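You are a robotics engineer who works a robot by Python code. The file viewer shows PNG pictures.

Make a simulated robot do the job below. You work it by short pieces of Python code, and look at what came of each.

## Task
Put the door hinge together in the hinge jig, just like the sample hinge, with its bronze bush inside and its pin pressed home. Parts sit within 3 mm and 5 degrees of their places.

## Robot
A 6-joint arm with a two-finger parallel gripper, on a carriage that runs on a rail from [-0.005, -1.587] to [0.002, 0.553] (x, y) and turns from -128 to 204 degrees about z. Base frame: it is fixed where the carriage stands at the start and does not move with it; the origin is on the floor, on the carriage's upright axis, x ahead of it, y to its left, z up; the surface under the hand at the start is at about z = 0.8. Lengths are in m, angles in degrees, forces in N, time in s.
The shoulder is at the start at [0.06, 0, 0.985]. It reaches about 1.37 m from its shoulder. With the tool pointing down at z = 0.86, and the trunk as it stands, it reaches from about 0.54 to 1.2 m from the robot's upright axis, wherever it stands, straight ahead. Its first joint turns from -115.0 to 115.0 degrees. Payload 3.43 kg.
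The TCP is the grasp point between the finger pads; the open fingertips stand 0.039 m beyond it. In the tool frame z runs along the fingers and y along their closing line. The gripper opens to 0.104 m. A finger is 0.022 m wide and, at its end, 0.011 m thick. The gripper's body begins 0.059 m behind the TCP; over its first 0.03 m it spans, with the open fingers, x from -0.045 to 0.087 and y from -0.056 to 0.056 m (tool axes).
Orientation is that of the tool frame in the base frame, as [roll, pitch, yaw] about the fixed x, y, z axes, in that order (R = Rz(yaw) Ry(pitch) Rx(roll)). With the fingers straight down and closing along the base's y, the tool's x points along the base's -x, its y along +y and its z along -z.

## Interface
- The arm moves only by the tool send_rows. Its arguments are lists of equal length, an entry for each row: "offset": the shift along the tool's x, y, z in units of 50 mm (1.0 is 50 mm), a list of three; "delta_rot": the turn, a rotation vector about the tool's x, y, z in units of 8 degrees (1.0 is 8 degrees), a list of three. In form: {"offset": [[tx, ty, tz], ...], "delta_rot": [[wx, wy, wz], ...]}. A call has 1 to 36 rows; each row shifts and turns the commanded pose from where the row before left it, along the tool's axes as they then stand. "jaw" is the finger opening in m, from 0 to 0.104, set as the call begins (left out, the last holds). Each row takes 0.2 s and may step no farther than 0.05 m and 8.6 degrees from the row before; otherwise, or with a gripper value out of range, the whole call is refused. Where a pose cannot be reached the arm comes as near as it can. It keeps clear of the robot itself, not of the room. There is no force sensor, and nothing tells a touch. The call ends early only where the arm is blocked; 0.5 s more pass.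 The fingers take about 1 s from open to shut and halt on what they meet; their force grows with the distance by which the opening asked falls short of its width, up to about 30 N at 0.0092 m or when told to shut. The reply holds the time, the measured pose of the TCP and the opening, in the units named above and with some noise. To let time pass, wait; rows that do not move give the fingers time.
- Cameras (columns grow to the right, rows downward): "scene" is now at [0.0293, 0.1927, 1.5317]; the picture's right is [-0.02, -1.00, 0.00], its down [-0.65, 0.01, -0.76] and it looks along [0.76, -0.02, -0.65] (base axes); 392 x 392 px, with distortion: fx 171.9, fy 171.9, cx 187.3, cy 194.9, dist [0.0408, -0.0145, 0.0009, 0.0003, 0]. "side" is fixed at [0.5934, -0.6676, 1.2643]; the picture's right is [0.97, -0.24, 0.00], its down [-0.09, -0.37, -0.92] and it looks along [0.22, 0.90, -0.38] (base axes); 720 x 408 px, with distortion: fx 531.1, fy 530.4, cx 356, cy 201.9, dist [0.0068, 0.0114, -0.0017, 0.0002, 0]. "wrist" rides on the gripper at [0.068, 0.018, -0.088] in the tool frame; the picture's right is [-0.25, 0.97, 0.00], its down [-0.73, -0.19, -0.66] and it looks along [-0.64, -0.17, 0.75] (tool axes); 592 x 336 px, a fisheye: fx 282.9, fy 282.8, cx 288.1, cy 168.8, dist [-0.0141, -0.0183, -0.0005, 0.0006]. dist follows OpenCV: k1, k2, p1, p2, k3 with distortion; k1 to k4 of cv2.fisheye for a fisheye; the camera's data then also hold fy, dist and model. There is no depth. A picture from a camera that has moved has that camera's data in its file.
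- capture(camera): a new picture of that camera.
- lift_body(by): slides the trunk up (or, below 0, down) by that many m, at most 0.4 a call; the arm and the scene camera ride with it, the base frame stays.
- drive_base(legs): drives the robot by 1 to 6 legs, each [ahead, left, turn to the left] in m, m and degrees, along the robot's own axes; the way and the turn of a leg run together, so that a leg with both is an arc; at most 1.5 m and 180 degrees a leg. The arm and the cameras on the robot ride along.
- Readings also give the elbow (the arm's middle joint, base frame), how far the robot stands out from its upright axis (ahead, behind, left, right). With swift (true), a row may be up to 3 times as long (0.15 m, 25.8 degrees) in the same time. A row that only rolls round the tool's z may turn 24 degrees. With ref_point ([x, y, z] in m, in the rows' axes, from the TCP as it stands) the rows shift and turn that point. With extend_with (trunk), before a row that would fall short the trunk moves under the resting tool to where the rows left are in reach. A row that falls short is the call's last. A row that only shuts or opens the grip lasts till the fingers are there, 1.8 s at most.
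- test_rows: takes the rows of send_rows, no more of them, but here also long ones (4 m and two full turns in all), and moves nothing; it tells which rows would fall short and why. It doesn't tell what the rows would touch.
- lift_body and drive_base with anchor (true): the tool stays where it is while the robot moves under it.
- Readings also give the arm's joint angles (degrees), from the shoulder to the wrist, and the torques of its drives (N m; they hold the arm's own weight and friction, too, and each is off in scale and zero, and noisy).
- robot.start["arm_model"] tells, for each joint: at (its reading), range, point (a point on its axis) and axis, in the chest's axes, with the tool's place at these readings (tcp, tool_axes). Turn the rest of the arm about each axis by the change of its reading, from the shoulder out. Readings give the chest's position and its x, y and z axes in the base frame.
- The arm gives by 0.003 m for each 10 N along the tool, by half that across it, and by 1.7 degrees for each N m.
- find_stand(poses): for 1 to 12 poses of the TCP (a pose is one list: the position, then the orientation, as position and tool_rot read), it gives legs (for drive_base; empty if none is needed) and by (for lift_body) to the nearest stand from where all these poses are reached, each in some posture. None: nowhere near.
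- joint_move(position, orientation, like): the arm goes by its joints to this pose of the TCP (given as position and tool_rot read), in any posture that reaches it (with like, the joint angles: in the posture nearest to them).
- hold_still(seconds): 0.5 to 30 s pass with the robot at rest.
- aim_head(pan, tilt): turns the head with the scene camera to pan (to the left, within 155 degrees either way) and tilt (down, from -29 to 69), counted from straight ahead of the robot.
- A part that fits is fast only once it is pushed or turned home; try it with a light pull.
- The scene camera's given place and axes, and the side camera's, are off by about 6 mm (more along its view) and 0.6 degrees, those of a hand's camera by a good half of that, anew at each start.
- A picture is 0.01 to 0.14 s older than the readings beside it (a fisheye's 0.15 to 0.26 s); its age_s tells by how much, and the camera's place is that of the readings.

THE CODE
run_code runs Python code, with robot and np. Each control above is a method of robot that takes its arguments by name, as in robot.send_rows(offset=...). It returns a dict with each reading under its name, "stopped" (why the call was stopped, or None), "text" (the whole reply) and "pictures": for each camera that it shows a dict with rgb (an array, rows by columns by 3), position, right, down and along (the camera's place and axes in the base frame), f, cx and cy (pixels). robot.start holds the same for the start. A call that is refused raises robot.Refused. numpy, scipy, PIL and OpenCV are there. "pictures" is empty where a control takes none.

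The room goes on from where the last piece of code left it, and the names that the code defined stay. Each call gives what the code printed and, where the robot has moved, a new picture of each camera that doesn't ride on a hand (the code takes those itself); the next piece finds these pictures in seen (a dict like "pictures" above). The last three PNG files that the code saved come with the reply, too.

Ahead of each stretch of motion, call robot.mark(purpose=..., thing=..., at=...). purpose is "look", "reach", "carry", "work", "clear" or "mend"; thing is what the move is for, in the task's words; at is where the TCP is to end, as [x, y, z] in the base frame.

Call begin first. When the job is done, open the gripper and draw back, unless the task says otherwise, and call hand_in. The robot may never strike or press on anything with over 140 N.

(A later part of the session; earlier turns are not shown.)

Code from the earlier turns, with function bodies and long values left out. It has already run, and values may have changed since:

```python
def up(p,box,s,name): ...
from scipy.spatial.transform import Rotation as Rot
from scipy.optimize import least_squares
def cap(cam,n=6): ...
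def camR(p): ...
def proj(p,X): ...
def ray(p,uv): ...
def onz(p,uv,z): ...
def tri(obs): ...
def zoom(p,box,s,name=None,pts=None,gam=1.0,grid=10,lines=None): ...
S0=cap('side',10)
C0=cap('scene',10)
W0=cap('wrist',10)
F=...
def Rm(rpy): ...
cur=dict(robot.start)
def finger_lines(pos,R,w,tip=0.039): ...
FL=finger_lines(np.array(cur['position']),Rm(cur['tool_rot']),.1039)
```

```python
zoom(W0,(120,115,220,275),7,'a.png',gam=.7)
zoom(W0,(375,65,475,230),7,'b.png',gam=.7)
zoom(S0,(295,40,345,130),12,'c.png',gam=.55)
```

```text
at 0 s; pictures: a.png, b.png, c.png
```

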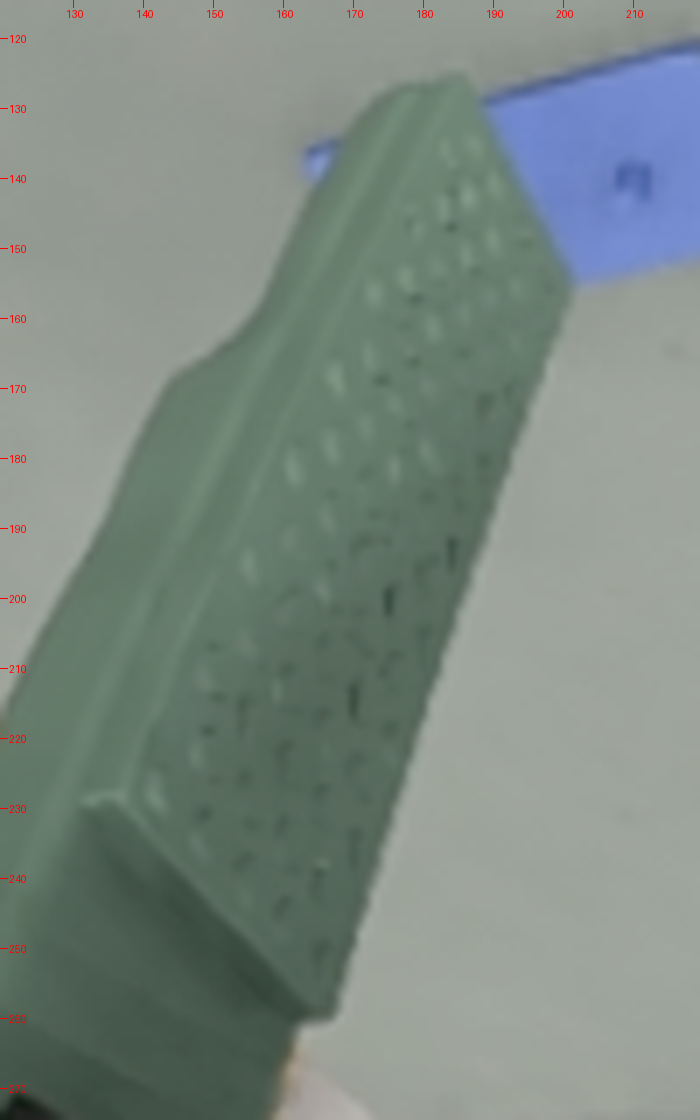

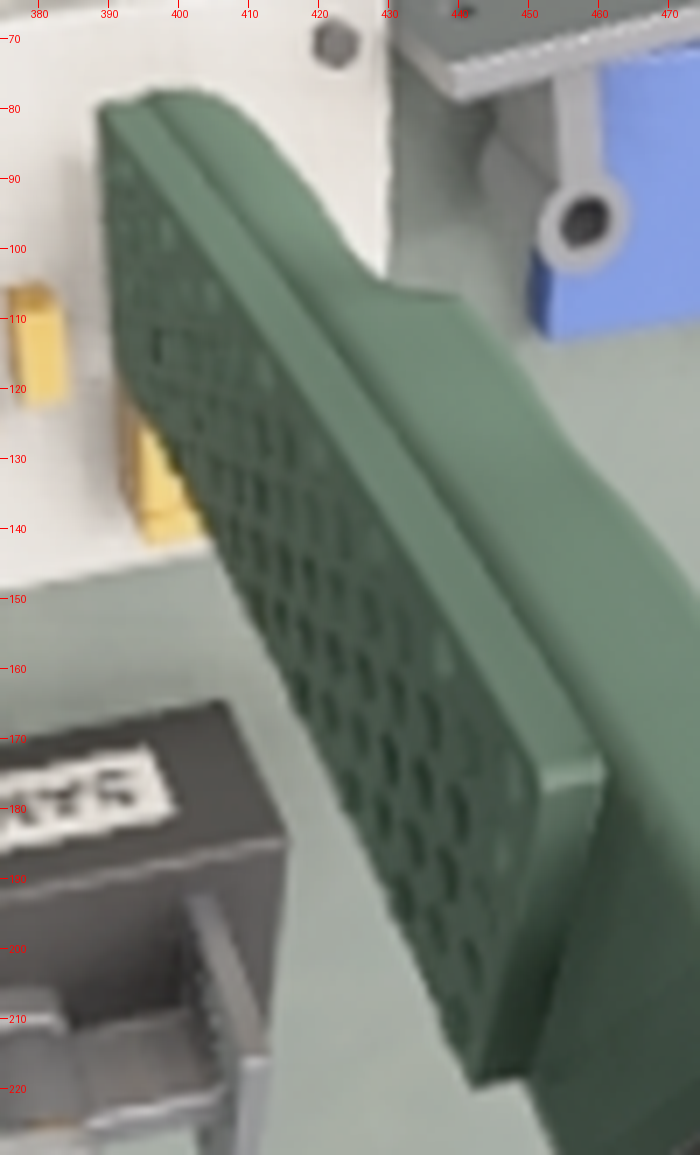

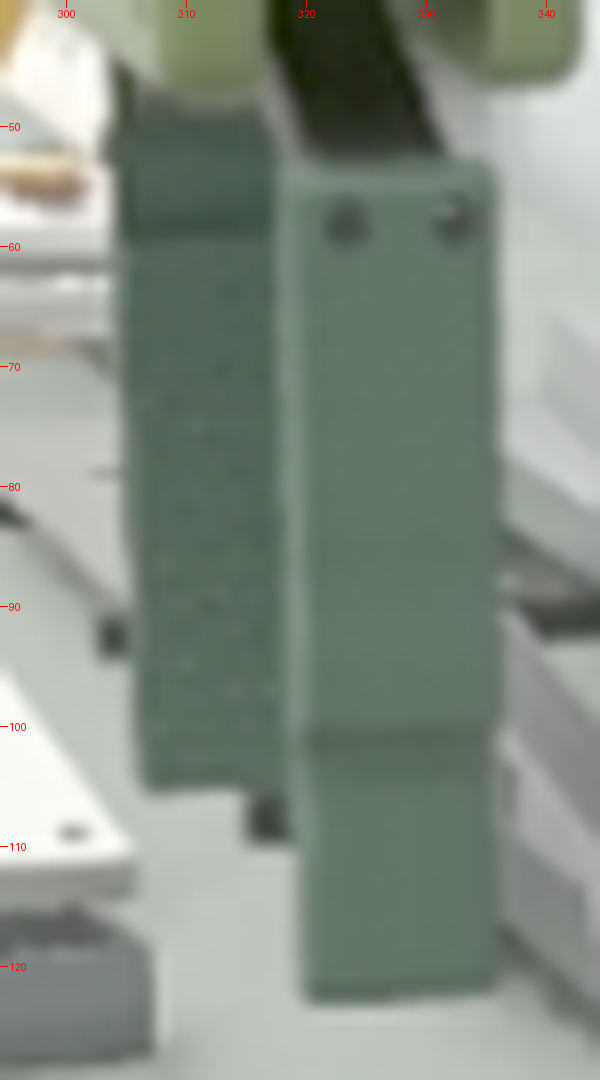

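```python
for i in range(3):
    q=robot.capture(camera='wrist'); pp=q['pictures']['wrist']; print(pp['position'],pp['along'],q['taken'])
print(q['text'])
Rt0=Rm([180,0,180]); Pt0=np.array([0.7347,0.0937,1.1269])
MNT_R=Rt0.T@camR(W0); MNT_t=Rt0.T@(W0['position']-Pt0); print(MNT_R.T,MNT_t)
IM={'S0':dict(p=S0,cam='side'),'C0':dict(p=C0,cam='scene'),'W0':dict(p=W0,cam='wrist',P=Pt0,R=Rt0)}
OBS={}
nm={id(S0):'S0',id(W0):'W0'}
for k,o in F.items(): OBS[k]={nm[id(p)]:uv for p,uv in o}
OBS['bolt_mp']['C0']=(170.4,197.6); OBS['bolt_mm']['C0']=(206,197.2); OBS['bolt_pm']['C0']=(203.8,185.4)
OBS['bush_top']['C0']=(215,204.9); OBS['lug_hole']['C0']=(133.4,187.8); OBS['samp_box_b']['C0']=(196.4,181.3); OBS['barrel_top']['C0']=(161.2,191.8)
OBS['blue1']['C0']=(222.8,197.2);OBS['blue2']['C0']=(221.7,191.1)
OBS['jig_mm']={'S0':(385.3,276),'W0':(268,88.5),'C0':(208.6,199.3)}
OBS['jig_pm']={'S0':(470,264.7),'W0':(292,164),'C0':(206,184.3)}
OBS['jig_mp']={'S0':(349,214.7),'W0':(429.7,60.3),'C0':(167.9,199.6)}
# tool-fixed observations: (image, sx, sy, end, uv, width)
TOBS=[('W0',1,-1,1,(186,124.8),.1039),('W0',-1,-1,1,(201.4,155.5),.1039),('W0',1,-1,0,(136.8,228),.1039),('W0',-1,-1,0,(167.2,260),.1039),
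('W0',1,1,1,(388.2,79.5),.1039),('W0',-1,1,1,(390.8,116.5),.1039),('W0',1,1,0,(451.7,175.5),.1039),('W0',-1,1,0,(442,220),.1039)]
KOBS=[('S0',Pt0+Rt0@[.011,-.056,.039],(319.6,123.1),.7),('S0',Pt0+Rt0@[-.011,-.058,.039],(336,122.2),.7),('S0',Pt0+Rt0@[.011,.052,.039],(306.2,105.7),.7),
('C0',Pt0+Rt0@[.011,-.056,.039],(216.7,172.2),.7)]
CAL={'side':np.zeros(6),'scene':np.zeros(6),'wrist':np.zeros(6)}; PAD=np.array([.011,-.034,.039,0]); DP={}
def corr(name,cal=None,dp=None):
    cal=CAL if cal is None else cal; dp=DP if dp is None else dp
    I=IM[name]; p=dict(I['p']); d=cal[I['cam']]
    if I['cam']=='wrist':
        P,R=I['P'],I['R']
        if name in dp: P=P+dp[name][:3]; R=Rot.from_rotvec(dp[name][3:]).as_matrix()@R
        Rc=R@MNT_R; t=P+R@MNT_t
    else: Rc=camR(p); t=p['position']
    p['position']=t+Rc@d[:3]; Rc=Rc@Rot.from_rotvec(d[3:]).as_matrix()
    p['right'],p['down'],p['along']=Rc.T
    return p
PTS={}
EXTRA=[]
def BA(verbose=True):
    global PAD
    names=[k for k in OBS if len(OBS[k])>=2]
    for k in names:
        if k not in PTS: PTS[k]=tri([(corr(i),uv) for i,uv in OBS[k].items()])[0]
    wn=[n for n in IM if IM[n]['cam']=='wrist']
    x0=np.r_[CAL['side'],CAL['scene'],CAL['wrist'],PAD,np.concatenate([DP.get(n,np.zeros(6)) for n in wn]),np.concatenate([PTS[k] for k in names])]
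    o=22+6*len(wn)
    def un(x): return {'side':x[:6],'scene':x[6:12],'wrist':x[12:18]},x[18:22],{n:x[22+6*i:28+6*i] for i,n in enumerate(wn)},dict(zip(names,x[o:].reshape(-1,3)))
    def res(x,rep=False):
        cal,pad,dp,pts=un(x); r=[]
        a=np.radians
        for c,s,t in(('side',.005,.45),('scene',.005,.45),('wrist',.003,.3)): r+=list(cal[c]/[s,s,s*1.7,a(t),a(t),a(t)])
        r+=list((pad-[.011,-.034,.039,0])/[.0005,.005,.0007,.0004])
        for n in wn: r+=list(dp[n]/[.0003,.0003,.0003,a(.06),a(.06),a(.06)])
        for n in IM:
            p=corr(n,cal,dp); ks=[k for k in names if n in OBS[k]]
            if ks:
                e=proj(p,[pts[k] for k in ks])-np.array([OBS[k][n] for k in ks]); r+=list(e.ravel()/.45)
                if rep:
                    print(n,'rms',np.sqrt((e**2).mean()).round(2),[(k,ee.round(1).tolist()) for k,ee in zip(ks,e) if abs(ee).max()>.9])
            p0=corr(n,cal,{})
            for (i,sx,sy,en,uv,w) in TOBS:
                if i==n:
                    X=IM[n]['P']+IM[n]['R']@[sx*pad[0],sy*(w/2+pad[3]),pad[1+en]]; e=proj(p0,X)[0]-uv; r+=list(e/.7)
                    if rep and abs(e).max()>.8: print('  pad',n,sx,sy,en,e.round(1))
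            for (i,X,uv,s) in KOBS:
                if i==n:
                    e=proj(p,X)[0]-uv; r+=list(e/s)
                    if rep: print('  known',n,e.round(1))
        for f in EXTRA: r+=list(np.atleast_1d(f(pts)))
        return np.array(r)
    s=least_squares(res,x0,x_scale=.001,loss='soft_l1',f_scale=2.)
    cal,PAD,dp,pts=un(s.x); CAL.update(cal); DP.update(dp); PTS.update(pts)
    if verbose:
        res(s.x,True)
        sd=np.sqrt(np.diag(np.linalg.inv(s.jac.T@s.jac)))
        for i,c in enumerate(CAL): print(c,(CAL[c][:3]*1e3).round(1),np.degrees(CAL[c][3:]).round(2),'sd',(sd[6*i:6*i+3]*1e3).round(1),np.degrees(sd[6*i+3:6*i+6]).round(2))
        print('pad',PAD.round(4))
        for i,k in enumerate(names): print(k,PTS[k].round(4),(sd[o+3*i:o+3*i+3]*1e3).round(1))
EXTRA.append(lambda P:[(P['bolt_mp'][2]-P['bolt_mm'][2])/.0003,(P['bolt_pm'][2]-P['bolt_mm'][2])/.0003,(P['jig_mp'][2]-P['jig_mm'][2])/.0003,(P['jig_pm'][2]-P['jig_mm'][2])/.0003])
BA()
```

```text
[0.6672 0.1113 1.2135] [ 0.6357 -0.165  -0.7541] 
[0.6672 0.1113 1.2135] [ 0.6357 -0.165  -0.7541] 
[0.6672 0.1113 1.2135] [ 0.6357 -0.165  -0.7541] 
taken
[[-0.25240253  0.96762178 -0.0010256 ]
 [-0.72950102 -0.19098526 -0.65677461]
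 [-0.63570529 -0.1650234   0.75408624]] [ 0.0675  0.0176 -0.0866]
S0 rms 0.15 []
  known S0 [-0.  -0.4]
  known S0 [-0.4 -0.2]
  known S0 [0.1 0.2]
C0 rms 0.16 []
  known C0 [-0.5  0.1]
W0 rms 0.18 []
side [-1.1 -4.3  2. ] [-0.17  0.53  0.08] sd [2.3 2.3 5.9] [0.17 0.17 0.18]
scene [ 0.1 -2.7  6.8] [0.3  0.18 0.01] sd [4.1 4.2 6.5] [0.23 0.22 0.25]
wrist [ 0.1 -3.7  1.3] [ 0.35  0.21 -0.44] sd [0.5 0.7 1.1] [0.18 0.19 0.1 ]
pad [ 0.0106 -0.0297  0.0386  0.0004]
bolt_mp [0.8403 0.2749 0.8336] [1.6 1.9 2.3]
bolt_mm [0.8398 0.0552 0.8336] [1.4 1.2 2.3]
bolt_pm [0.9593 0.0549 0.8336] [2.2 1.4 2.3]
bush_top [0.7698 0.0095 0.8325] [1.2 1.2 2.2]
barrel_top [0.8868 0.3353 0.846 ] [2.1 2.6 2.8]
lug_hole [0.9094 0.51   0.8601] [2.6 4.6 3.2]
L_top1 [0.8709 0.4523 0.8619] [2.3 4.4 3.3]
L_top2 [0.952  0.4599 0.859 ] [3.  4.5 3.4]
L_hole1 [0.8863 0.4555 0.8301] [2.5 4.4 3.5]
L_hole2 [0.9406 0.4584 0.8297] [2.9 4.5 3.6]
D_top_p [0.8269 0.3654 0.8595] [1.7 3.  2.8]
D_top_m [0.8351 0.2888 0.8625] [1.6 2.1 2.5]
D_hole_p [0.8287 0.3519 0.8364] [1.8 2.9 3. ]
D_hole_m [0.8342 0.304  0.8373] [1.7 2.3 2.8]
peg [ 0.8988 -0.0878  0.8207] [1.9 1.8 2.5]
blue1 [ 0.8701 -0.0596  0.8062] [1.7 1.6 2.6]
blue2 [ 0.9289 -0.0608  0.8075] [2.1 1.7 2.6]
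samp_pin [1.0984 0.1787 0.929 ] [3.4 1.8 2.3]
samp_L1 [1.0574 0.1259 0.9208] [2.9 1.5 2.1]
samp_L2 [1.14   0.1261 0.9198] [3.6 1.8 2.3]
samp_box1 [1.0533 0.1028 0.8581] [3.  1.6 2.5]
samp_box2 [1.0522 0.2584 0.8585] [3.2 2.3 2.8]
samp_box_b [1.051  0.1006 0.8026] [3.  1.7 3. ]
jig_mm [0.8251 0.0409 0.8298] [1.4 1.2 2.3]
jig_pm [0.9732 0.0409 0.8299] [2.3 1.5 2.4]
jig_mp [0.8262 0.2896 0.8298] [1.5 2.  2.4]
at 0 s; pictures: none, as the robot has not moved
```

```python
s=corr('S0'); w=corr('W0')
for n,uv,z in[('pocket front-left bottom',(371,227.3),.83),('pocket front-right bottom',(418,222.3),.83),('rail1 fl',(394,241.7),.83),('rail1 fr',(399.3,241.2),.83),('rail2 fl',(413.5,239.3),.83),('rail2 fr',(418.7,238.6),.83),('stop fr',(405,229.7),.83),
   ('pocket top fl',(371,215.3),.855),('pocket top fr',(418.6,211),.855),('pocket top bl',(367.3,209),.855),('pocket top br',(414.3,204.5),.855),('slot l',(391,213),.855),('slot r',(398.5,212.5),.855),
   ('pinhead end',(516,371),.808),('pin shank',(493,346.5),.806),('holder',(482.8,334),.835),('blue3',(469.5,372.7),.806),('blue4',(506,366),.806),('bushfoot',(356.3,306.5),.80)]:
    print(n,onz(s,uv,z).round(4))
def RD(yaw): return Rot.from_euler('z',yaw,degrees=True).as_matrix()@Rm([180,0,180])
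CMD=[np.array([0.7347,0.0937,1.1269]),RD(0)]
from scipy.spatial.transform import Slerp
from scipy.interpolate import CubicSpline, PchipInterpolator
def plan(wps,vmax=.035,wmax=7.,nmin=2,ease=True,start=None):
    st=CMD if start is None else start
    P=np.array([st[0]]+[np.array(a,float) for a,b in wps]); Rs=Rot.from_matrix([st[1]]+[b for a,b in wps])
    seg=np.maximum(np.maximum(np.linalg.norm(np.diff(P,axis=0),axis=1)/vmax,np.degrees((Rs[:-1].inv()*Rs[1:]).magnitude())/wmax),1e-3)
    t=np.r_[0,np.cumsum(seg)]; T=t[-1]
    f=PchipInterpolator(t,P) if len(P)>2 else (lambda u:P[0]+np.outer(u/T,P[1]-P[0]))
    sl=Slerp(t,Rs)
    n=max(nmin,int(np.ceil(T+(2 if ease else 0))))
    while True:
        v=np.ones(n)
        if ease and n>=4: v=np.minimum(1,np.minimum(np.arange(n)+.7,np.arange(n)[::-1]+.5)/2.2)
        u=np.clip(np.r_[0,np.cumsum(v)]/v.sum()*T,0,T); Q=f(u); RR=sl(u)
        off=[];rot=[]
        for i in range(n):
            off.append((RR[i].inv().apply(Q[i+1]-Q[i])/.05).tolist()); rot.append((np.degrees((RR[i].inv()*RR[i+1]).as_rotvec())/8).tolist())
        if np.linalg.norm(off,axis=1).max()<.99 and np.linalg.norm(rot,axis=1).max()<1.06: break
        n+=1
    return off,rot,Q,RR
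LOG=[]
def show(r):
    print('t',r['clock'],'pos',r['position'],'rot',r['tool_rot'],'w',r['width'],'stopped',r['stopped'])
    print('  joints',r['joint angles'],'torq',r['joint torques'])
def go(wps,jaw=None,pad=0,**k):
    global cur
    off,rot,Q,RR=plan(wps,**k)
    off+= [[0,0,0]]*pad; rot+=[[0,0,0]]*pad
    assert len(off)<=36,len(off)
    a=dict(offset=off,delta_rot=rot)
    if jaw is not None: a['jaw']=jaw
    r=robot.send_rows(**a); cur=r; LOG.append(r)
    CMD[0]=Q[-1].copy(); CMD[1]=RR[-1].as_matrix()
    show(r); print('  rows',len(off),'err mm',((np.array(r['position'])-CMD[0])*1e3).round(1),'deg',np.degrees(Rot.from_matrix(Rm(r['tool_rot'])@CMD[1].T).as_rotvec()).round(2))
    if r['stopped']: print(r['text'])
    return r
def grip(j,n=1):
    global cur
    r=robot.send_rows(offset=[[0,0,0]]*n,delta_rot=[[0,0,0]]*n,jaw=j); cur=r; LOG.append(r); show(r); return r
def wshot(name,n=8):
    p=cap('wrist',n); R=camR(p)@MNT_R.T; P=p['position']-R@MNT_t
    IM[name]=dict(p=p,cam='wrist',P=P,R=R,w=cur['width'])
    print(name,'tool from cam',P.round(4),'vs cmd mm',((P-CMD[0])*1e3).round(1),np.degrees(Rot.from_matrix(R@CMD[1].T).as_rotvec()).round(2))
    return corr(name)
def wsim(P,R):
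    IM['tmp']=dict(p=W0,cam='wrist',P=np.array(P),R=R); p=corr('tmp'); del IM['tmp']; return p
for P,y in[((.80,.20,1.02),50),((.81,.22,1.0),60),((.834,.327,.94),96)]:
    print(P,y,proj(wsim(P,RD(y)),[[.85,.24,.855],[.95,.24,.855],[.9,.17,.835],[.835,.29,.86],[.827,.365,.86],[.887,.335,.846],[.91,.46,.86]]).round(0).tolist())
off,rot,Q,RR=plan([((.81,.22,1.0),RD(60)),((.834,.327,.89),RD(96))])
print(robot.test_rows(offset=off,delta_rot=rot)['text'])
```

```text
pocket front-left bottom [0.853  0.2214 0.83  ]
pocket front-right bottom [0.9486 0.2207 0.83  ]
rail1 fl [0.8767 0.1525 0.83  ]
rail1 fr [0.8866 0.152  0.83  ]
rail2 fl [0.9143 0.1529 0.83  ]
rail2 fr [0.9246 0.1532 0.83  ]
stop fr [0.9128 0.1952 0.83  ]
pocket top fl [0.8529 0.2221 0.855 ]
pocket top fr [0.948 0.219 0.855]
pocket top bl [0.8542 0.2529 0.855 ]
pocket top br [0.9512 0.2516 0.855 ]
slot l [0.8931 0.223  0.855 ]
slot r [0.9079 0.2217 0.855 ]
pinhead end [ 0.9272 -0.1907  0.808 ]
pin shank [ 0.9239 -0.1366  0.806 ]
holder [ 0.9026 -0.1427  0.835 ]
blue3 [ 0.8696 -0.1769  0.806 ]
blue4 [ 0.9211 -0.1769  0.806 ]
bushfoot [0.7695 0.0116 0.8   ]
(0.8, 0.2, 1.02) 50 [[291.0, 109.0], [241.0, 171.0], [211.0, 102.0], [339.0, 127.0], [391.0, 156.0], [336.0, 169.0], [388.0, 223.0]]
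(0.81, 0.22, 1.0) 60 [[271.0, 99.0], [207.0, 160.0], [186.0, 79.0], [321.0, 126.0], [371.0, 166.0], [310.0, 171.0], [357.0, 236.0]]
(0.834, 0.327, 0.94) 96 [[236.0, -47.0], [96.0, 6.0], [154.0, -104.0], [276.0, 29.0], [305.0, 134.0], [215.0, 99.0], [229.0, 227.0]]
would fall short: row 14, 15, 16 (row 14: the arm would meet the robot's body; short by 0.012 m and 3.0 degrees; no clear posture reaches the last pose from here; it does with the tool turned by [9.0, 12.0, 0.0] degrees about the base axes; with extend_with the robot looks for a place from which the rows are in reach)
at 0 s; pictures: scene, side
```

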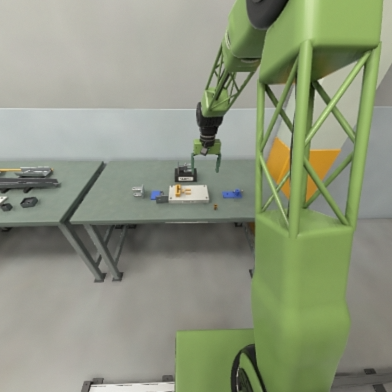

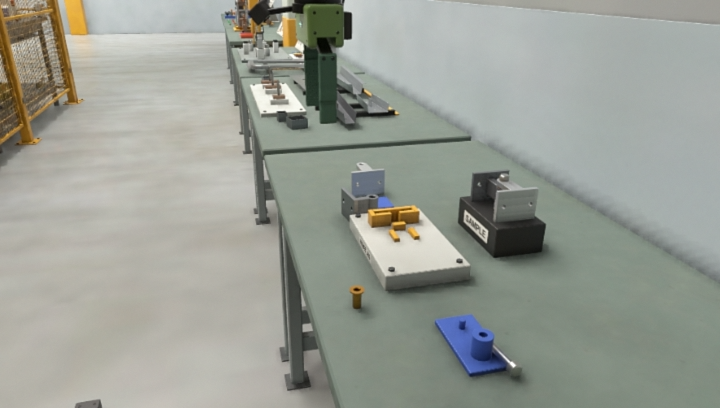

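```python
def rpy(R): return Rot.from_matrix(R).as_euler('xyz',degrees=True).tolist()
def pose(P,R): return list(map(float,P))+rpy(R)
def RX(a): return Rot.from_euler('x',a,degrees=True).as_matrix()
def RY(a): return Rot.from_euler('y',a,degrees=True).as_matrix()
def RZ(a): return Rot.from_euler('z',a,degrees=True).as_matrix()
poses=[pose((.834,.327,.88),RD(96)),pose((.9,.237,.91),RD(0)),pose((.77,.01,.85),RD(0)),pose((.91,.48,.88),RD(0)),pose((.91,.48,.88),RD(90)),pose((.9,.18,.92),RD(0)),pose((.927,-.21,.84),RX(45)@RD(-90)),pose((.9,.21,.95),RX(-45)@RD(-90))]
print(robot.find_stand(poses=poses))
for p in poses: print(np.round(p,2),robot.find_stand(poses=[p]))
for y in(.24,.26,.28,.30,.32):
    off,rot,Q,RR=plan([((.834,y,.89),RD(96))]); print(y,robot.test_rows(offset=off,delta_rot=rot)['text'][:150])
```

```text
{'stopped': None, 'text': 'legs: None\nby: None', 'legs': None, 'by': None, 'pictures': {}}
[  0.83   0.33   0.88 180.     0.   -84.  ] {'stopped': None, 'text': 'legs: [[0.0002, 0.0719, 0.0]]\nby: 0.0', 'legs': [[0.0002, 0.0719, 0.0]], 'by': 0.0, 'pictures': {}}
[  0.9    0.24   0.91 180.     0.   180.  ] {'stopped': None, 'text': 'legs: []\nby: 0.0', 'legs': [], 'by': 0.0, 'pictures': {}}
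[7.7e-01 1.0e-02 8.5e-01 1.8e+02 0.0e+00 1.8e+02] {'stopped': None, 'text': 'legs: []\nby: 0.0', 'legs': [], 'by': 0.0, 'pictures': {}}
[  0.91   0.48   0.88 180.     0.   180.  ] {'stopped': None, 'text': 'legs: [[0.0005, 0.1512, 0.0]]\nby: 0.0', 'legs': [[0.0005, 0.1512, 0.0]], 'by': 0.0, 'pictures': {}}
[   0.91    0.48    0.88 -180.      0.    -90.  ] {'stopped': None, 'text': 'legs: [[0.0005, 0.1512, 0.0]]\nby: 0.0', 'legs': [[0.0005, 0.1512, 0.0]], 'by': 0.0, 'pictures': {}}
[  0.9    0.18   0.92 180.     0.   180.  ] {'stopped': None, 'text': 'legs: []\nby: 0.0', 'legs': [], 'by': 0.0, 'pictures': {}}
[  0.93  -0.21   0.84 180.   -45.    90.  ] {'stopped': None, 'text': 'legs: [[-0.0002, -0.0781, 0.0]]\nby: 0.0', 'legs': [[-0.0002, -0.0781, 0.0]], 'by': 0.0, 'pictures': {}}
[  0.9    0.21   0.95 180.    45.    90.  ] {'stopped': None, 'text': 'legs: [[0.0002, 0.0719, 0.0]]\nby: 0.0', 'legs': [[0.0002, 0.0719, 0.0]], 'by': 0.0, 'pictures': {}}
0.24 every row is in reach
0.26 every row is in reach
0.28 every row is in reach
0.3 every row is in reach
0.32 would fall short: row 14, 15, 16 (row 14: the arm would meet the robot's body; short by 0.012 m and 3.0 degrees; no clear posture reaches the last pos
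at 0 s; pictures: scene, side
```

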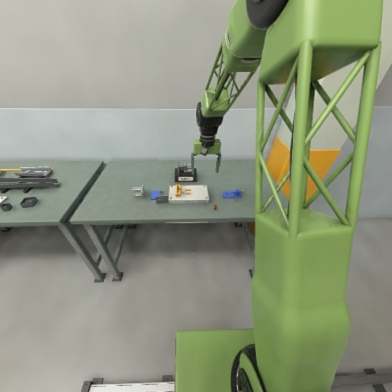

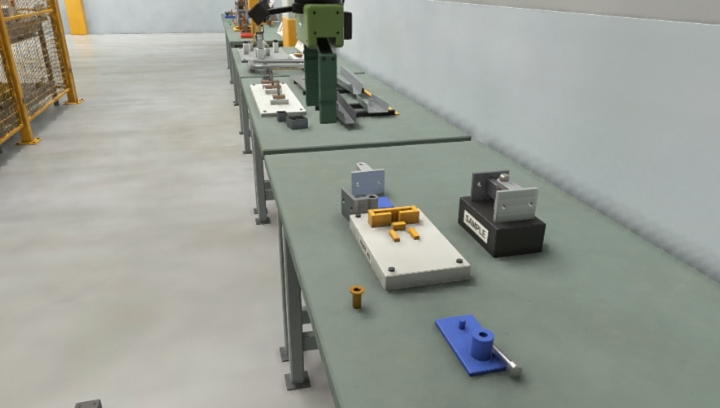

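```python
def tst(wps,start=None):
    off,rot,Q,RR=plan(wps,start=start,vmax=.049,wmax=8.4,ease=False)
    if len(off)>36:
        off,rot=[],[]; P0,R0=CMD
        for P,R in wps:
            off.append((R0.T@(np.array(P)-P0)/.05).tolist()); rot.append((np.degrees(Rot.from_matrix(R0.T@R).as_rotvec())/8).tolist()); P0,R0=np.array(P),R
    return robot.test_rows(offset=off,delta_rot=rot)['text'][:330]
for y in(-.2,-.3,-.4,-.5): print(y,tst([((.92,y,.86),RD(0))]))
for a in(30,45,55):
  for yaw in(-90,90):
    print(a,yaw,tst([((.927,-.21,.84),RX(a)@RD(yaw))]))
for a in(-30,-45):
  for yaw in(-90,90):
    print(a,yaw,tst([((.9,.21,.95),RX(a)@RD(yaw))]))
for a in(-30,-45,45):
  for yaw in(0,):
    print('ry',a,yaw,tst([((.9,.18,.95),RY(a)@RD(yaw))]))
```

```text
-0.2 every row is in reach
-0.3 every row is in reach
-0.4 would fall short: row 12, 13 (row 12: the arm would meet the robot's body; short by 0.045 m and 0.0 degrees; no clear posture reaches the last pose from here; it does with the tool turned by [-30.0, 0.0, 0.0] degrees about the base axes; with extend_with the robot looks for a place from which the rows are in reach)
-0.5 would fall short: row 10, 11, 12, 13, 14 (row 10: the arm would meet the robot's body; short by 0.022 m and 0.0 degrees; no clear posture reaches the last pose from here; with extend_with the robot looks for a place from which the rows are in reach)
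30 -90 every row is in reach
30 90 every row is in reach
45 -90 would fall short: row 12 (row 12: the arm would meet the robot's body; short by 0.029 m and 6.0 degrees; no clear posture reaches the last pose from here; it does with the tool turned by [0.0, 11.0, 11.0] degrees about the base axes; with extend_with the robot looks for a place from which the rows are in reach)
45 90 would fall short: row 12 (row 12: the arm would meet the robot's body; short by 0.037 m and 8.0 degrees; no clear posture reaches the last pose from here; it does with the tool turned by [-15.0, 0.0, 0.0] degrees about the base axes; with extend_with the robot looks for a place from which the rows are in reach)
55 -90 would fall short: row 12, 13 (row 12: the arm would meet the robot's body; short by 0.022 m and 5.0 degrees; no clear posture reaches the last pose from here; it does with the tool turned by [0.0, 17.0, 25.0] degrees about the base axes; with extend_with the robot looks for a place from which the rows are in reach)
55 90 would fall short: row 11, 12, 13 (row 11: the arm would meet the robot's body; short by 0.006 m and 1.0 degrees; no clear posture reaches the last pose from here; it does with the tool turned by [-30.0, 0.0, 0.0] degrees about the base axes; with extend_with the robot looks for a place from which the rows are in reach)
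-30 -90 every row is in reach
-30 90 every row is in reach
-45 -90 would fall short: row 9, 10, 11, 12 (row 9: the arm would meet the robot's body; short by 0.004 m and 1.0 degrees; no clear posture reaches the last pose from here; it does with the tool turned by [11.0, 7.0, -7.0] degrees about the base axes; with extend_with the robot looks for a place from which the rows are in reach)
-45 90 would fall short: row 11, 12 (row 11: the arm would meet the robot's body; short by 0.022 m and 8.0 degrees; no clear posture reaches the last pose from here; it does with the tool turned by [11.0, 8.0, -7.0] degrees about the base axes; with extend_with the robot looks for a place from which the rows are in reach)
ry -30 0 every row is in reach
ry -45 0 every row is in reach
ry 45 0 every row is in reach
at 0 s; pictures: scene, side
```

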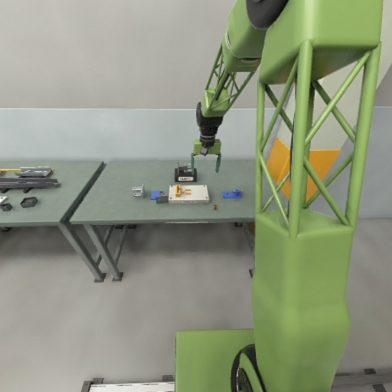

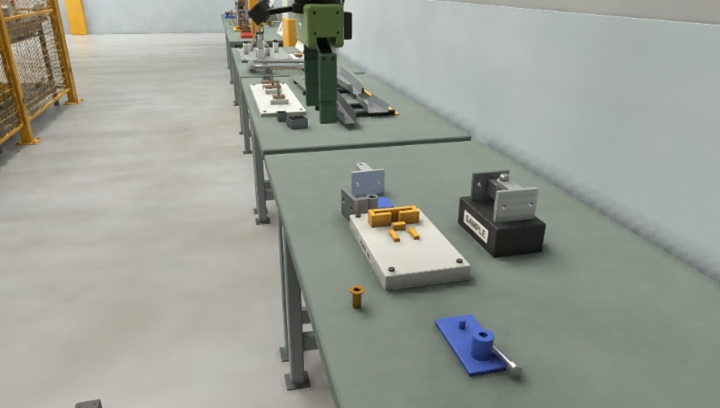

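```python
robot.mark(purpose='reach',thing='dark hinge leaf',at=[.834,.327,.888])
r=robot.drive_base(legs=[[0,.19,0]]); cur=r; print(r['text'])
w=wshot('W1')
zoom(w,(0,0,592,336),2,'a.png',grid=50,pts=list(PTS.values()))
```

```text
clock: 1.8
position: [0.736, 0.2849, 1.1264]
tool_rot: [-180.0, 0.1, -179.7]
width: 0.1039
joint angles: [-7.9, 22.2, 0.0, 108.8, 0.0, 49.1, 7.9]
joint torques: [-5.32, -41.16, 0.47, -11.9, 0.46, -0.23, 0.36]
elbow: [0.361, 0.2297, 1.6113]
trunk travel left (down, up): [-0.6, 0.39]
robot x, y, heading: [-0.0019, 0.1888, 0.1]
stands out: [0.798, 0.279, 0.595, 2.006]
chest position: [-0.0001, 0.1886, 0.9853]
chest axes: [[1.0, 0.0035, 0.0], [-0.0035, 1.0, 0.0], [0.0, 0.0, 1.0]]
head pan, tilt: [-1.3, 40.3]
W1 tool from cam [0.7343 0.2846 1.1275] vs cmd mm [ -0.4 190.9   0.6] [-0.08  0.01  0.17]
at 2 s; pictures: scene, side, a.png
```

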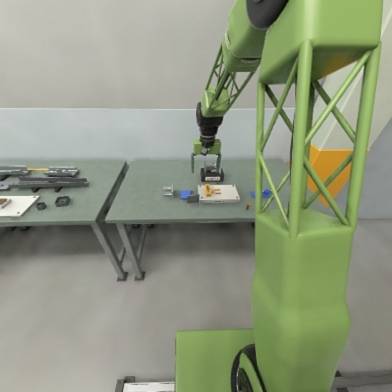

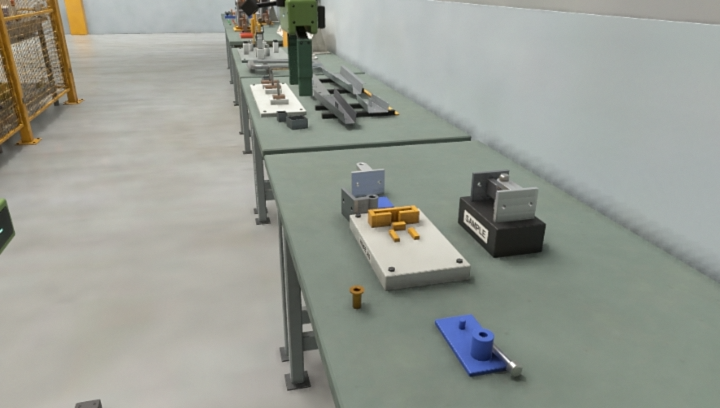

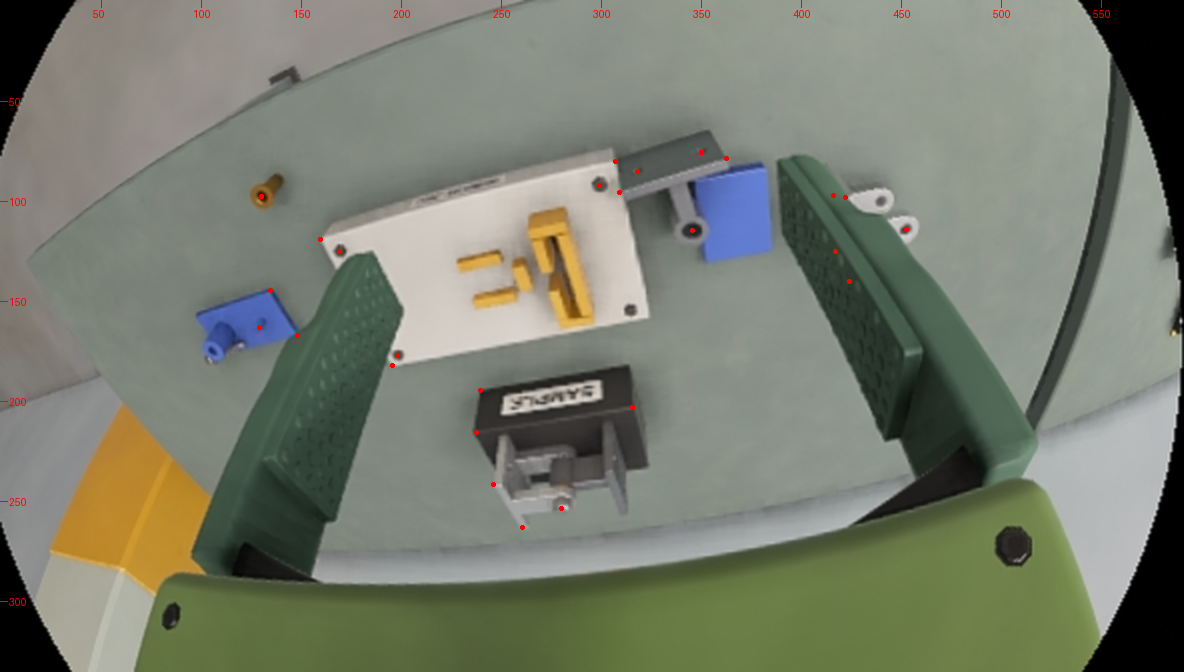

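```python
a=robot.capture(camera='wrist')['pictures']['wrist']; b=robot.capture(camera='wrist')['pictures']['wrist']
print(np.abs(a['rgb'].astype(int)-b['rgb']).mean(),a['position'],b['position'])
zoom(w,(220,65,395,175),7,'a.png',gam=.9)
zoom(w,(228,175,333,272),10,'b.png',gam=.7)
zoom(w,(90,78,210,190),9,'c.png',gam=.9)
```

```text
2.4474591779279278 [0.6668 0.3021 1.2141] [0.6668 0.3021 1.2141]
at 2 s; pictures: a.png, b.png, c.png
```

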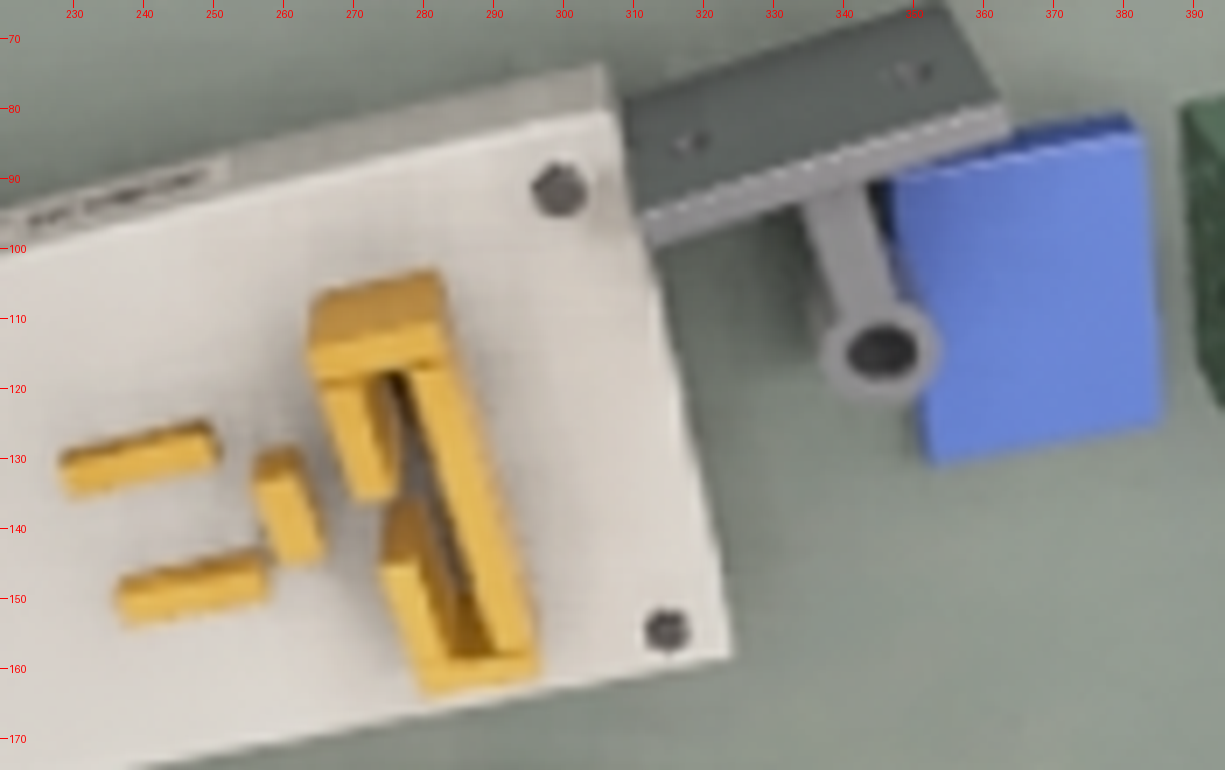

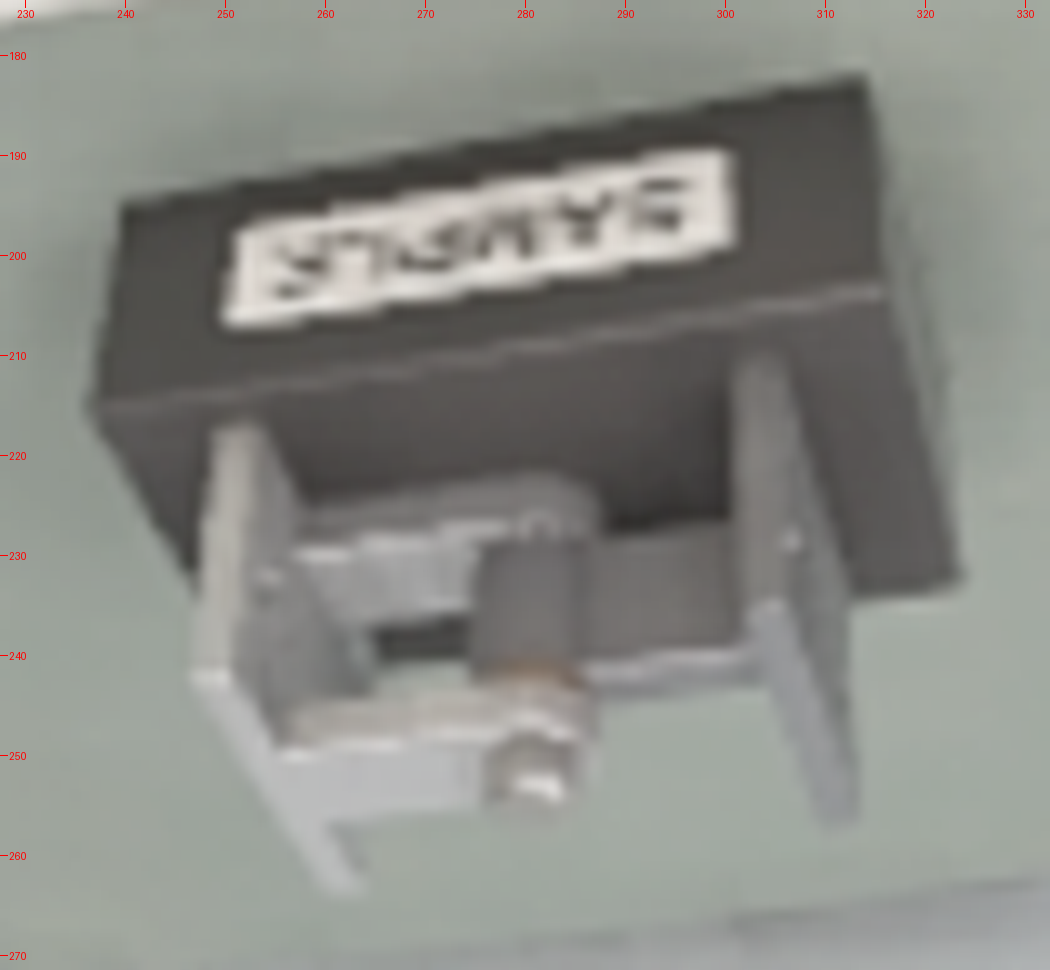

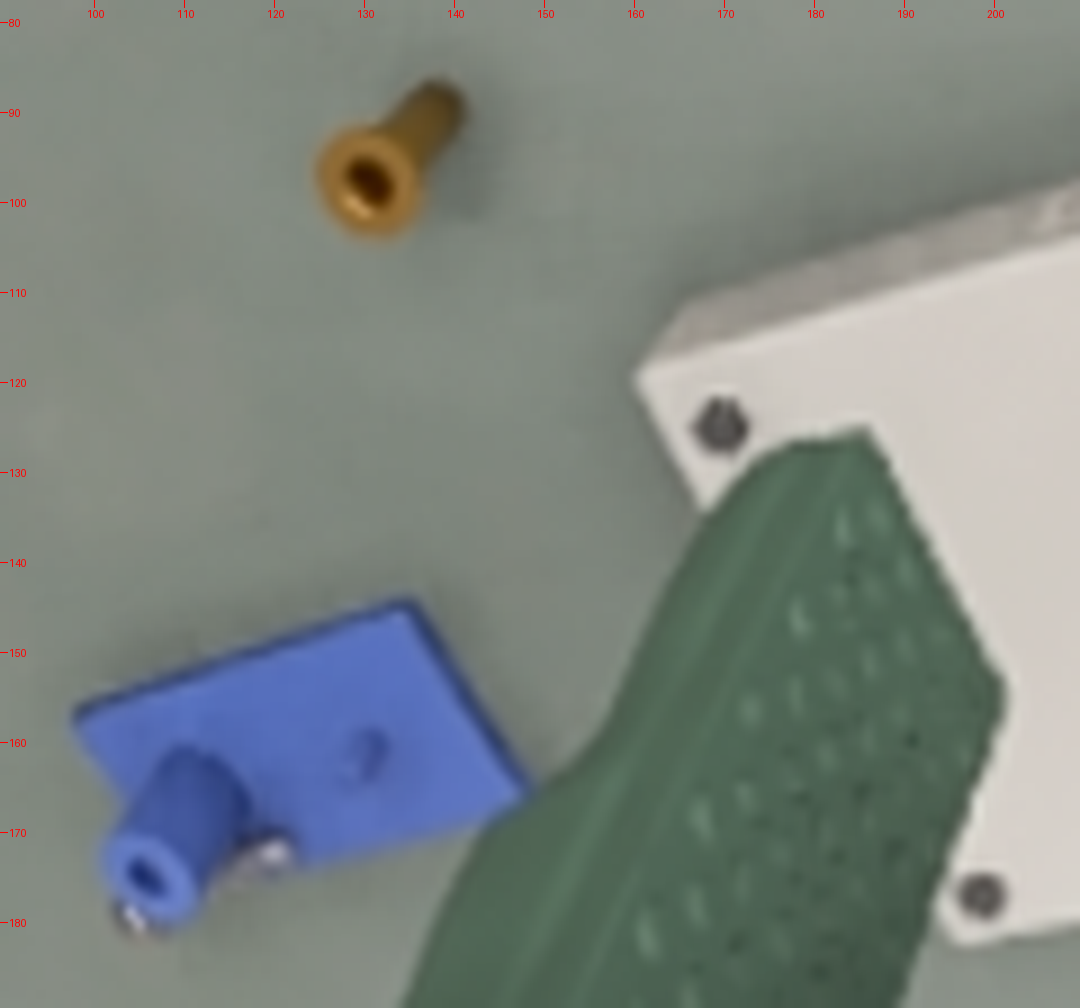

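```python
def add(img,**k):
    for n,uv in k.items(): OBS.setdefault(n,{})[img]=uv
add('W1',bolt_mp=(299.2,91.7),bolt_mm=(169.6,124.9),bolt_pm=(198.5,177),bush_top=(130.6,97.8),barrel_top=(345.3,114.7),D_top_p=(362.3,78.3),jig_mp=(307.5,80),jig_mm=(159.8,118.8),jig_pm=(195.8,182.8),
    blue1=(134.5,145),blue2=(147.7,166.3),samp_L1=(246.6,242.3),samp_L2=(260,264.5),samp_box1=(236.3,215.5),samp_box2=(316,203.5),samp_box_b=(239.6,195),samp_pin=(280.3,253.7),
    pk_fl=(263.3,114),pk_fr=(279.3,164.5),pk_bl=(283.3,110),pk_br=(296.8,161.3),holder=(105.7,174.8),blue3=(97.7,158),jig_pp=(324.2,158.5),bolt_pp=(314.7,154.6))
add('S0',pk_fl=(371,215.3),pk_fr=(418.6,211),pk_bl=(367.3,209),pk_br=(414.3,204.5),holder=(482.8,334),blue3=(469.5,372.7))
add('W0',blue3=(162.8,136.6))
for k in('D_hole_p','D_hole_m'): OBS.pop(k); PTS.pop(k)
BA()
w=corr('W1')
for n,uv,z in[('Dtop_m_out',(310.5,95.7),.86),('Dtop_m_in',(312.7,100),.86),('Dtop_p_in',(364,83),.86),('Dbot_p',(354,64),.80),('web a',(333.5,93.7),.845),('web b',(343,90.5),.845),
  ('in1',(273,118),.855),('in2',(277.5,117.2),.855),('in3',(283.5,158.7),.855),('in4',(290,158),.855),('slot1',(270,136.7),.855),('slot1b',(275.5,135.6),.855),('slot2',(273.7,145),.855),('slot2b',(278.7,144.3),.855),
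  ('block1',(347,90.5),.812),('block2',(382.5,83.5),.812),('block3',(386,124.7),.812),('block4',(352.5,131.2),.812),('pintip',(120,172),.81)]:
    print(n,onz(w,uv,z).round(4))
```

```text
S0 rms 0.2 []
  known S0 [ 0.  -0.5]
  known S0 [-0.4 -0.2]
  known S0 [0.4 0.2]
C0 rms 0.16 []
  known C0 [-0.4  0.1]
W0 rms 0.22 [('peg', [0.1, 0.9])]
W1 rms 0.29 [('blue2', [0.2, 1.0])]
side [ 0.5 -3.7  0.9] [-0.13  0.41  0.03] sd [2.  2.1 3.6] [0.15 0.15 0.17]
scene [ 0.1 -2.6  6.7] [ 0.29  0.17 -0.  ] sd [4.  4.2 5.1] [0.23 0.22 0.24]
wrist [-0.  -3.5  1.3] [ 0.4   0.25 -0.47] sd [0.3 0.7 1. ] [0.17 0.14 0.09]
pad [ 0.0106 -0.0297  0.0385  0.0004]
bolt_mp [0.8399 0.2751 0.8332] [1.2 0.9 1.4]
bolt_mm [0.8398 0.0555 0.8332] [1.1 1.  1.3]
bolt_pm [0.9594 0.0553 0.8332] [1.5 1.2 1.4]
bush_top [0.77   0.0096 0.832 ] [1.1 1.  1.3]
barrel_top [0.8859 0.335  0.8464] [1.4 1.1 1.7]
lug_hole [0.9084 0.5098 0.8605] [2.1 3.2 2.5]
L_top1 [0.87   0.4521 0.8623] [1.8 3.1 2.5]
L_top2 [0.9509 0.4597 0.8594] [2.2 3.2 2.6]
L_hole1 [0.8854 0.4554 0.8304] [1.9 3.1 2.7]
L_hole2 [0.9397 0.4583 0.8302] [2.2 3.1 2.7]
D_top_p [0.8258 0.3649 0.8599] [1.3 1.1 1.7]
D_top_m [0.8347 0.2889 0.8626] [1.3 1.5 1.8]
peg [ 0.8991 -0.0877  0.8203] [1.5 1.4 1.6]
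blue1 [ 0.8704 -0.0597  0.8059] [1.4 1.3 1.5]
blue2 [ 0.9287 -0.0607  0.807 ] [1.5 1.4 1.6]
samp_pin [1.0984 0.1794 0.9286] [1.9 1.2 1.7]
samp_L1 [1.0578 0.1267 0.9208] [1.7 1.1 1.5]
samp_L2 [1.1395 0.126  0.9206] [2.1 1.3 1.8]
samp_box1 [1.0522 0.1021 0.8587] [1.8 1.3 1.7]
samp_box2 [1.052  0.2588 0.8588] [1.9 1.2 1.8]
samp_box_b [1.051  0.101  0.8025] [1.9 1.3 1.9]
jig_mm [0.8251 0.0411 0.8294] [1.1 1.  1.4]
jig_pm [0.9737 0.0413 0.8295] [1.6 1.2 1.4]
jig_mp [0.8259 0.2903 0.8294] [1.2 1.  1.4]
pk_fl [0.8513 0.2189 0.8564] [1.2 0.9 1.5]
pk_fr [0.9472 0.2169 0.8565] [1.5 1.1 1.6]
pk_bl [0.852  0.2484 0.8568] [1.2 0.9 1.5]
pk_br [0.948  0.246  0.8573] [1.5 1.1 1.7]
holder [ 0.8992 -0.1493  0.84  ] [1.5 1.7 1.6]
blue3 [ 0.8702 -0.1777  0.8063] [1.5 1.7 1.6]
Dtop_m_out [0.8369 0.2906 0.86  ]
Dtop_m_in [0.8441 0.2922 0.86  ]
Dtop_p_in [0.8328 0.3663 0.86  ]
Dbot_p [0.8261 0.3655 0.8   ]
web a [0.8482 0.323  0.845 ]
web b [0.8459 0.3373 0.845 ]
in1 [0.8619 0.2303 0.855 ]
in2 [0.8622 0.237  0.855 ]
in3 [0.9389 0.2261 0.855 ]
in4 [0.94   0.2366 0.855 ]
slot1 [0.8925 0.217  0.855 ]
slot1b [0.8926 0.2256 0.855 ]
slot2 [0.9089 0.2182 0.855 ]
slot2b [0.9095 0.2261 0.855 ]
block1 [0.8635 0.3467 0.812 ]
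block2 [0.8618 0.4049 0.812 ]
block3 [0.9407 0.4061 0.812 ]
block4 [0.9415 0.3461 0.812 ]
pintip [ 0.9206 -0.138   0.81  ]
at 2 s; pictures: none, as the robot has not moved
```

```python
CMD[0]=IM['W1']['P'].copy(); CMD[1]=RD(0.2)
go([((.81,.305,.99),RD(66))])
w=wshot('W2')
zoom(w,(0,0,592,336),2,'a.png',grid=50,pts=list(PTS.values()))
```

```text
t 4.7 pos [0.8099, 0.3068, 0.9875] rot [-179.7, -0.2, -114.0] w 0.1039 stopped None
  joints [-8.8, 34.4, 0.0, 106.0, -0.3, 39.4, -56.7] torq [-5.16, -51.56, 0.43, -9.98, 0.46, -0.28, 0.42]
  rows 12 err mm [-0.1  1.8 -2.5] deg [-0.3  -0.19  0.  ]
W2 tool from cam [0.8092 0.3069 0.9899] vs cmd mm [-0.8  1.9 -0.1] [-0.15 -0.33 -0.17]
at 5 s; pictures: scene, side, a.png
```

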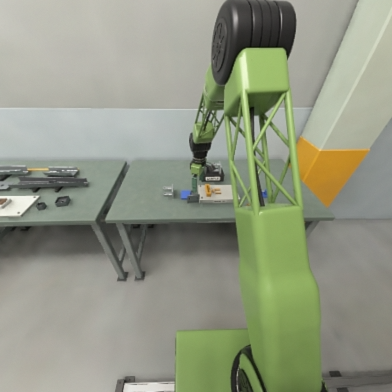

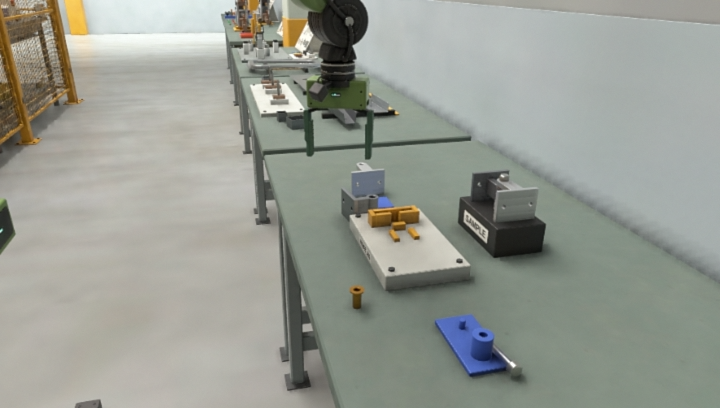

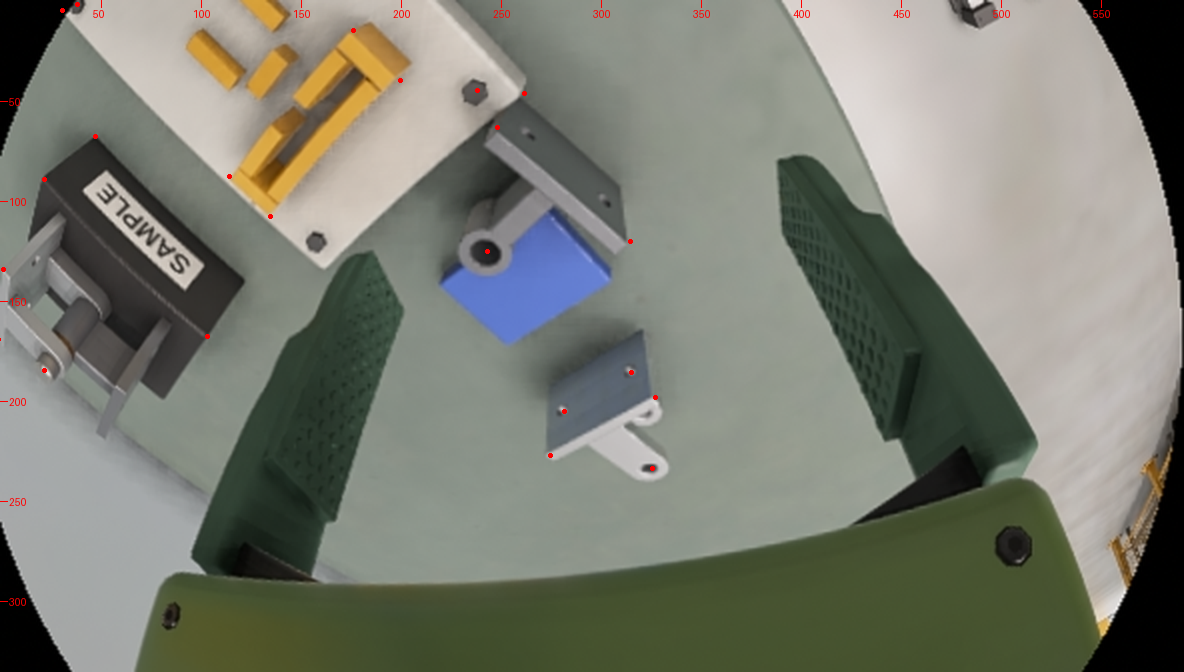

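```python
zoom(w,(85,0,215,140),8,'a.png',gam=.9)
zoom(w,(210,25,325,180),7,'b.png',gam=.75)
zoom(w,(260,155,345,248),11,'c.png',gam=.9)
S2=cap('side',8); IM['S2']=dict(p=S2,cam='side')
```

```text
at 5 s; pictures: a.png, b.png, c.png
```

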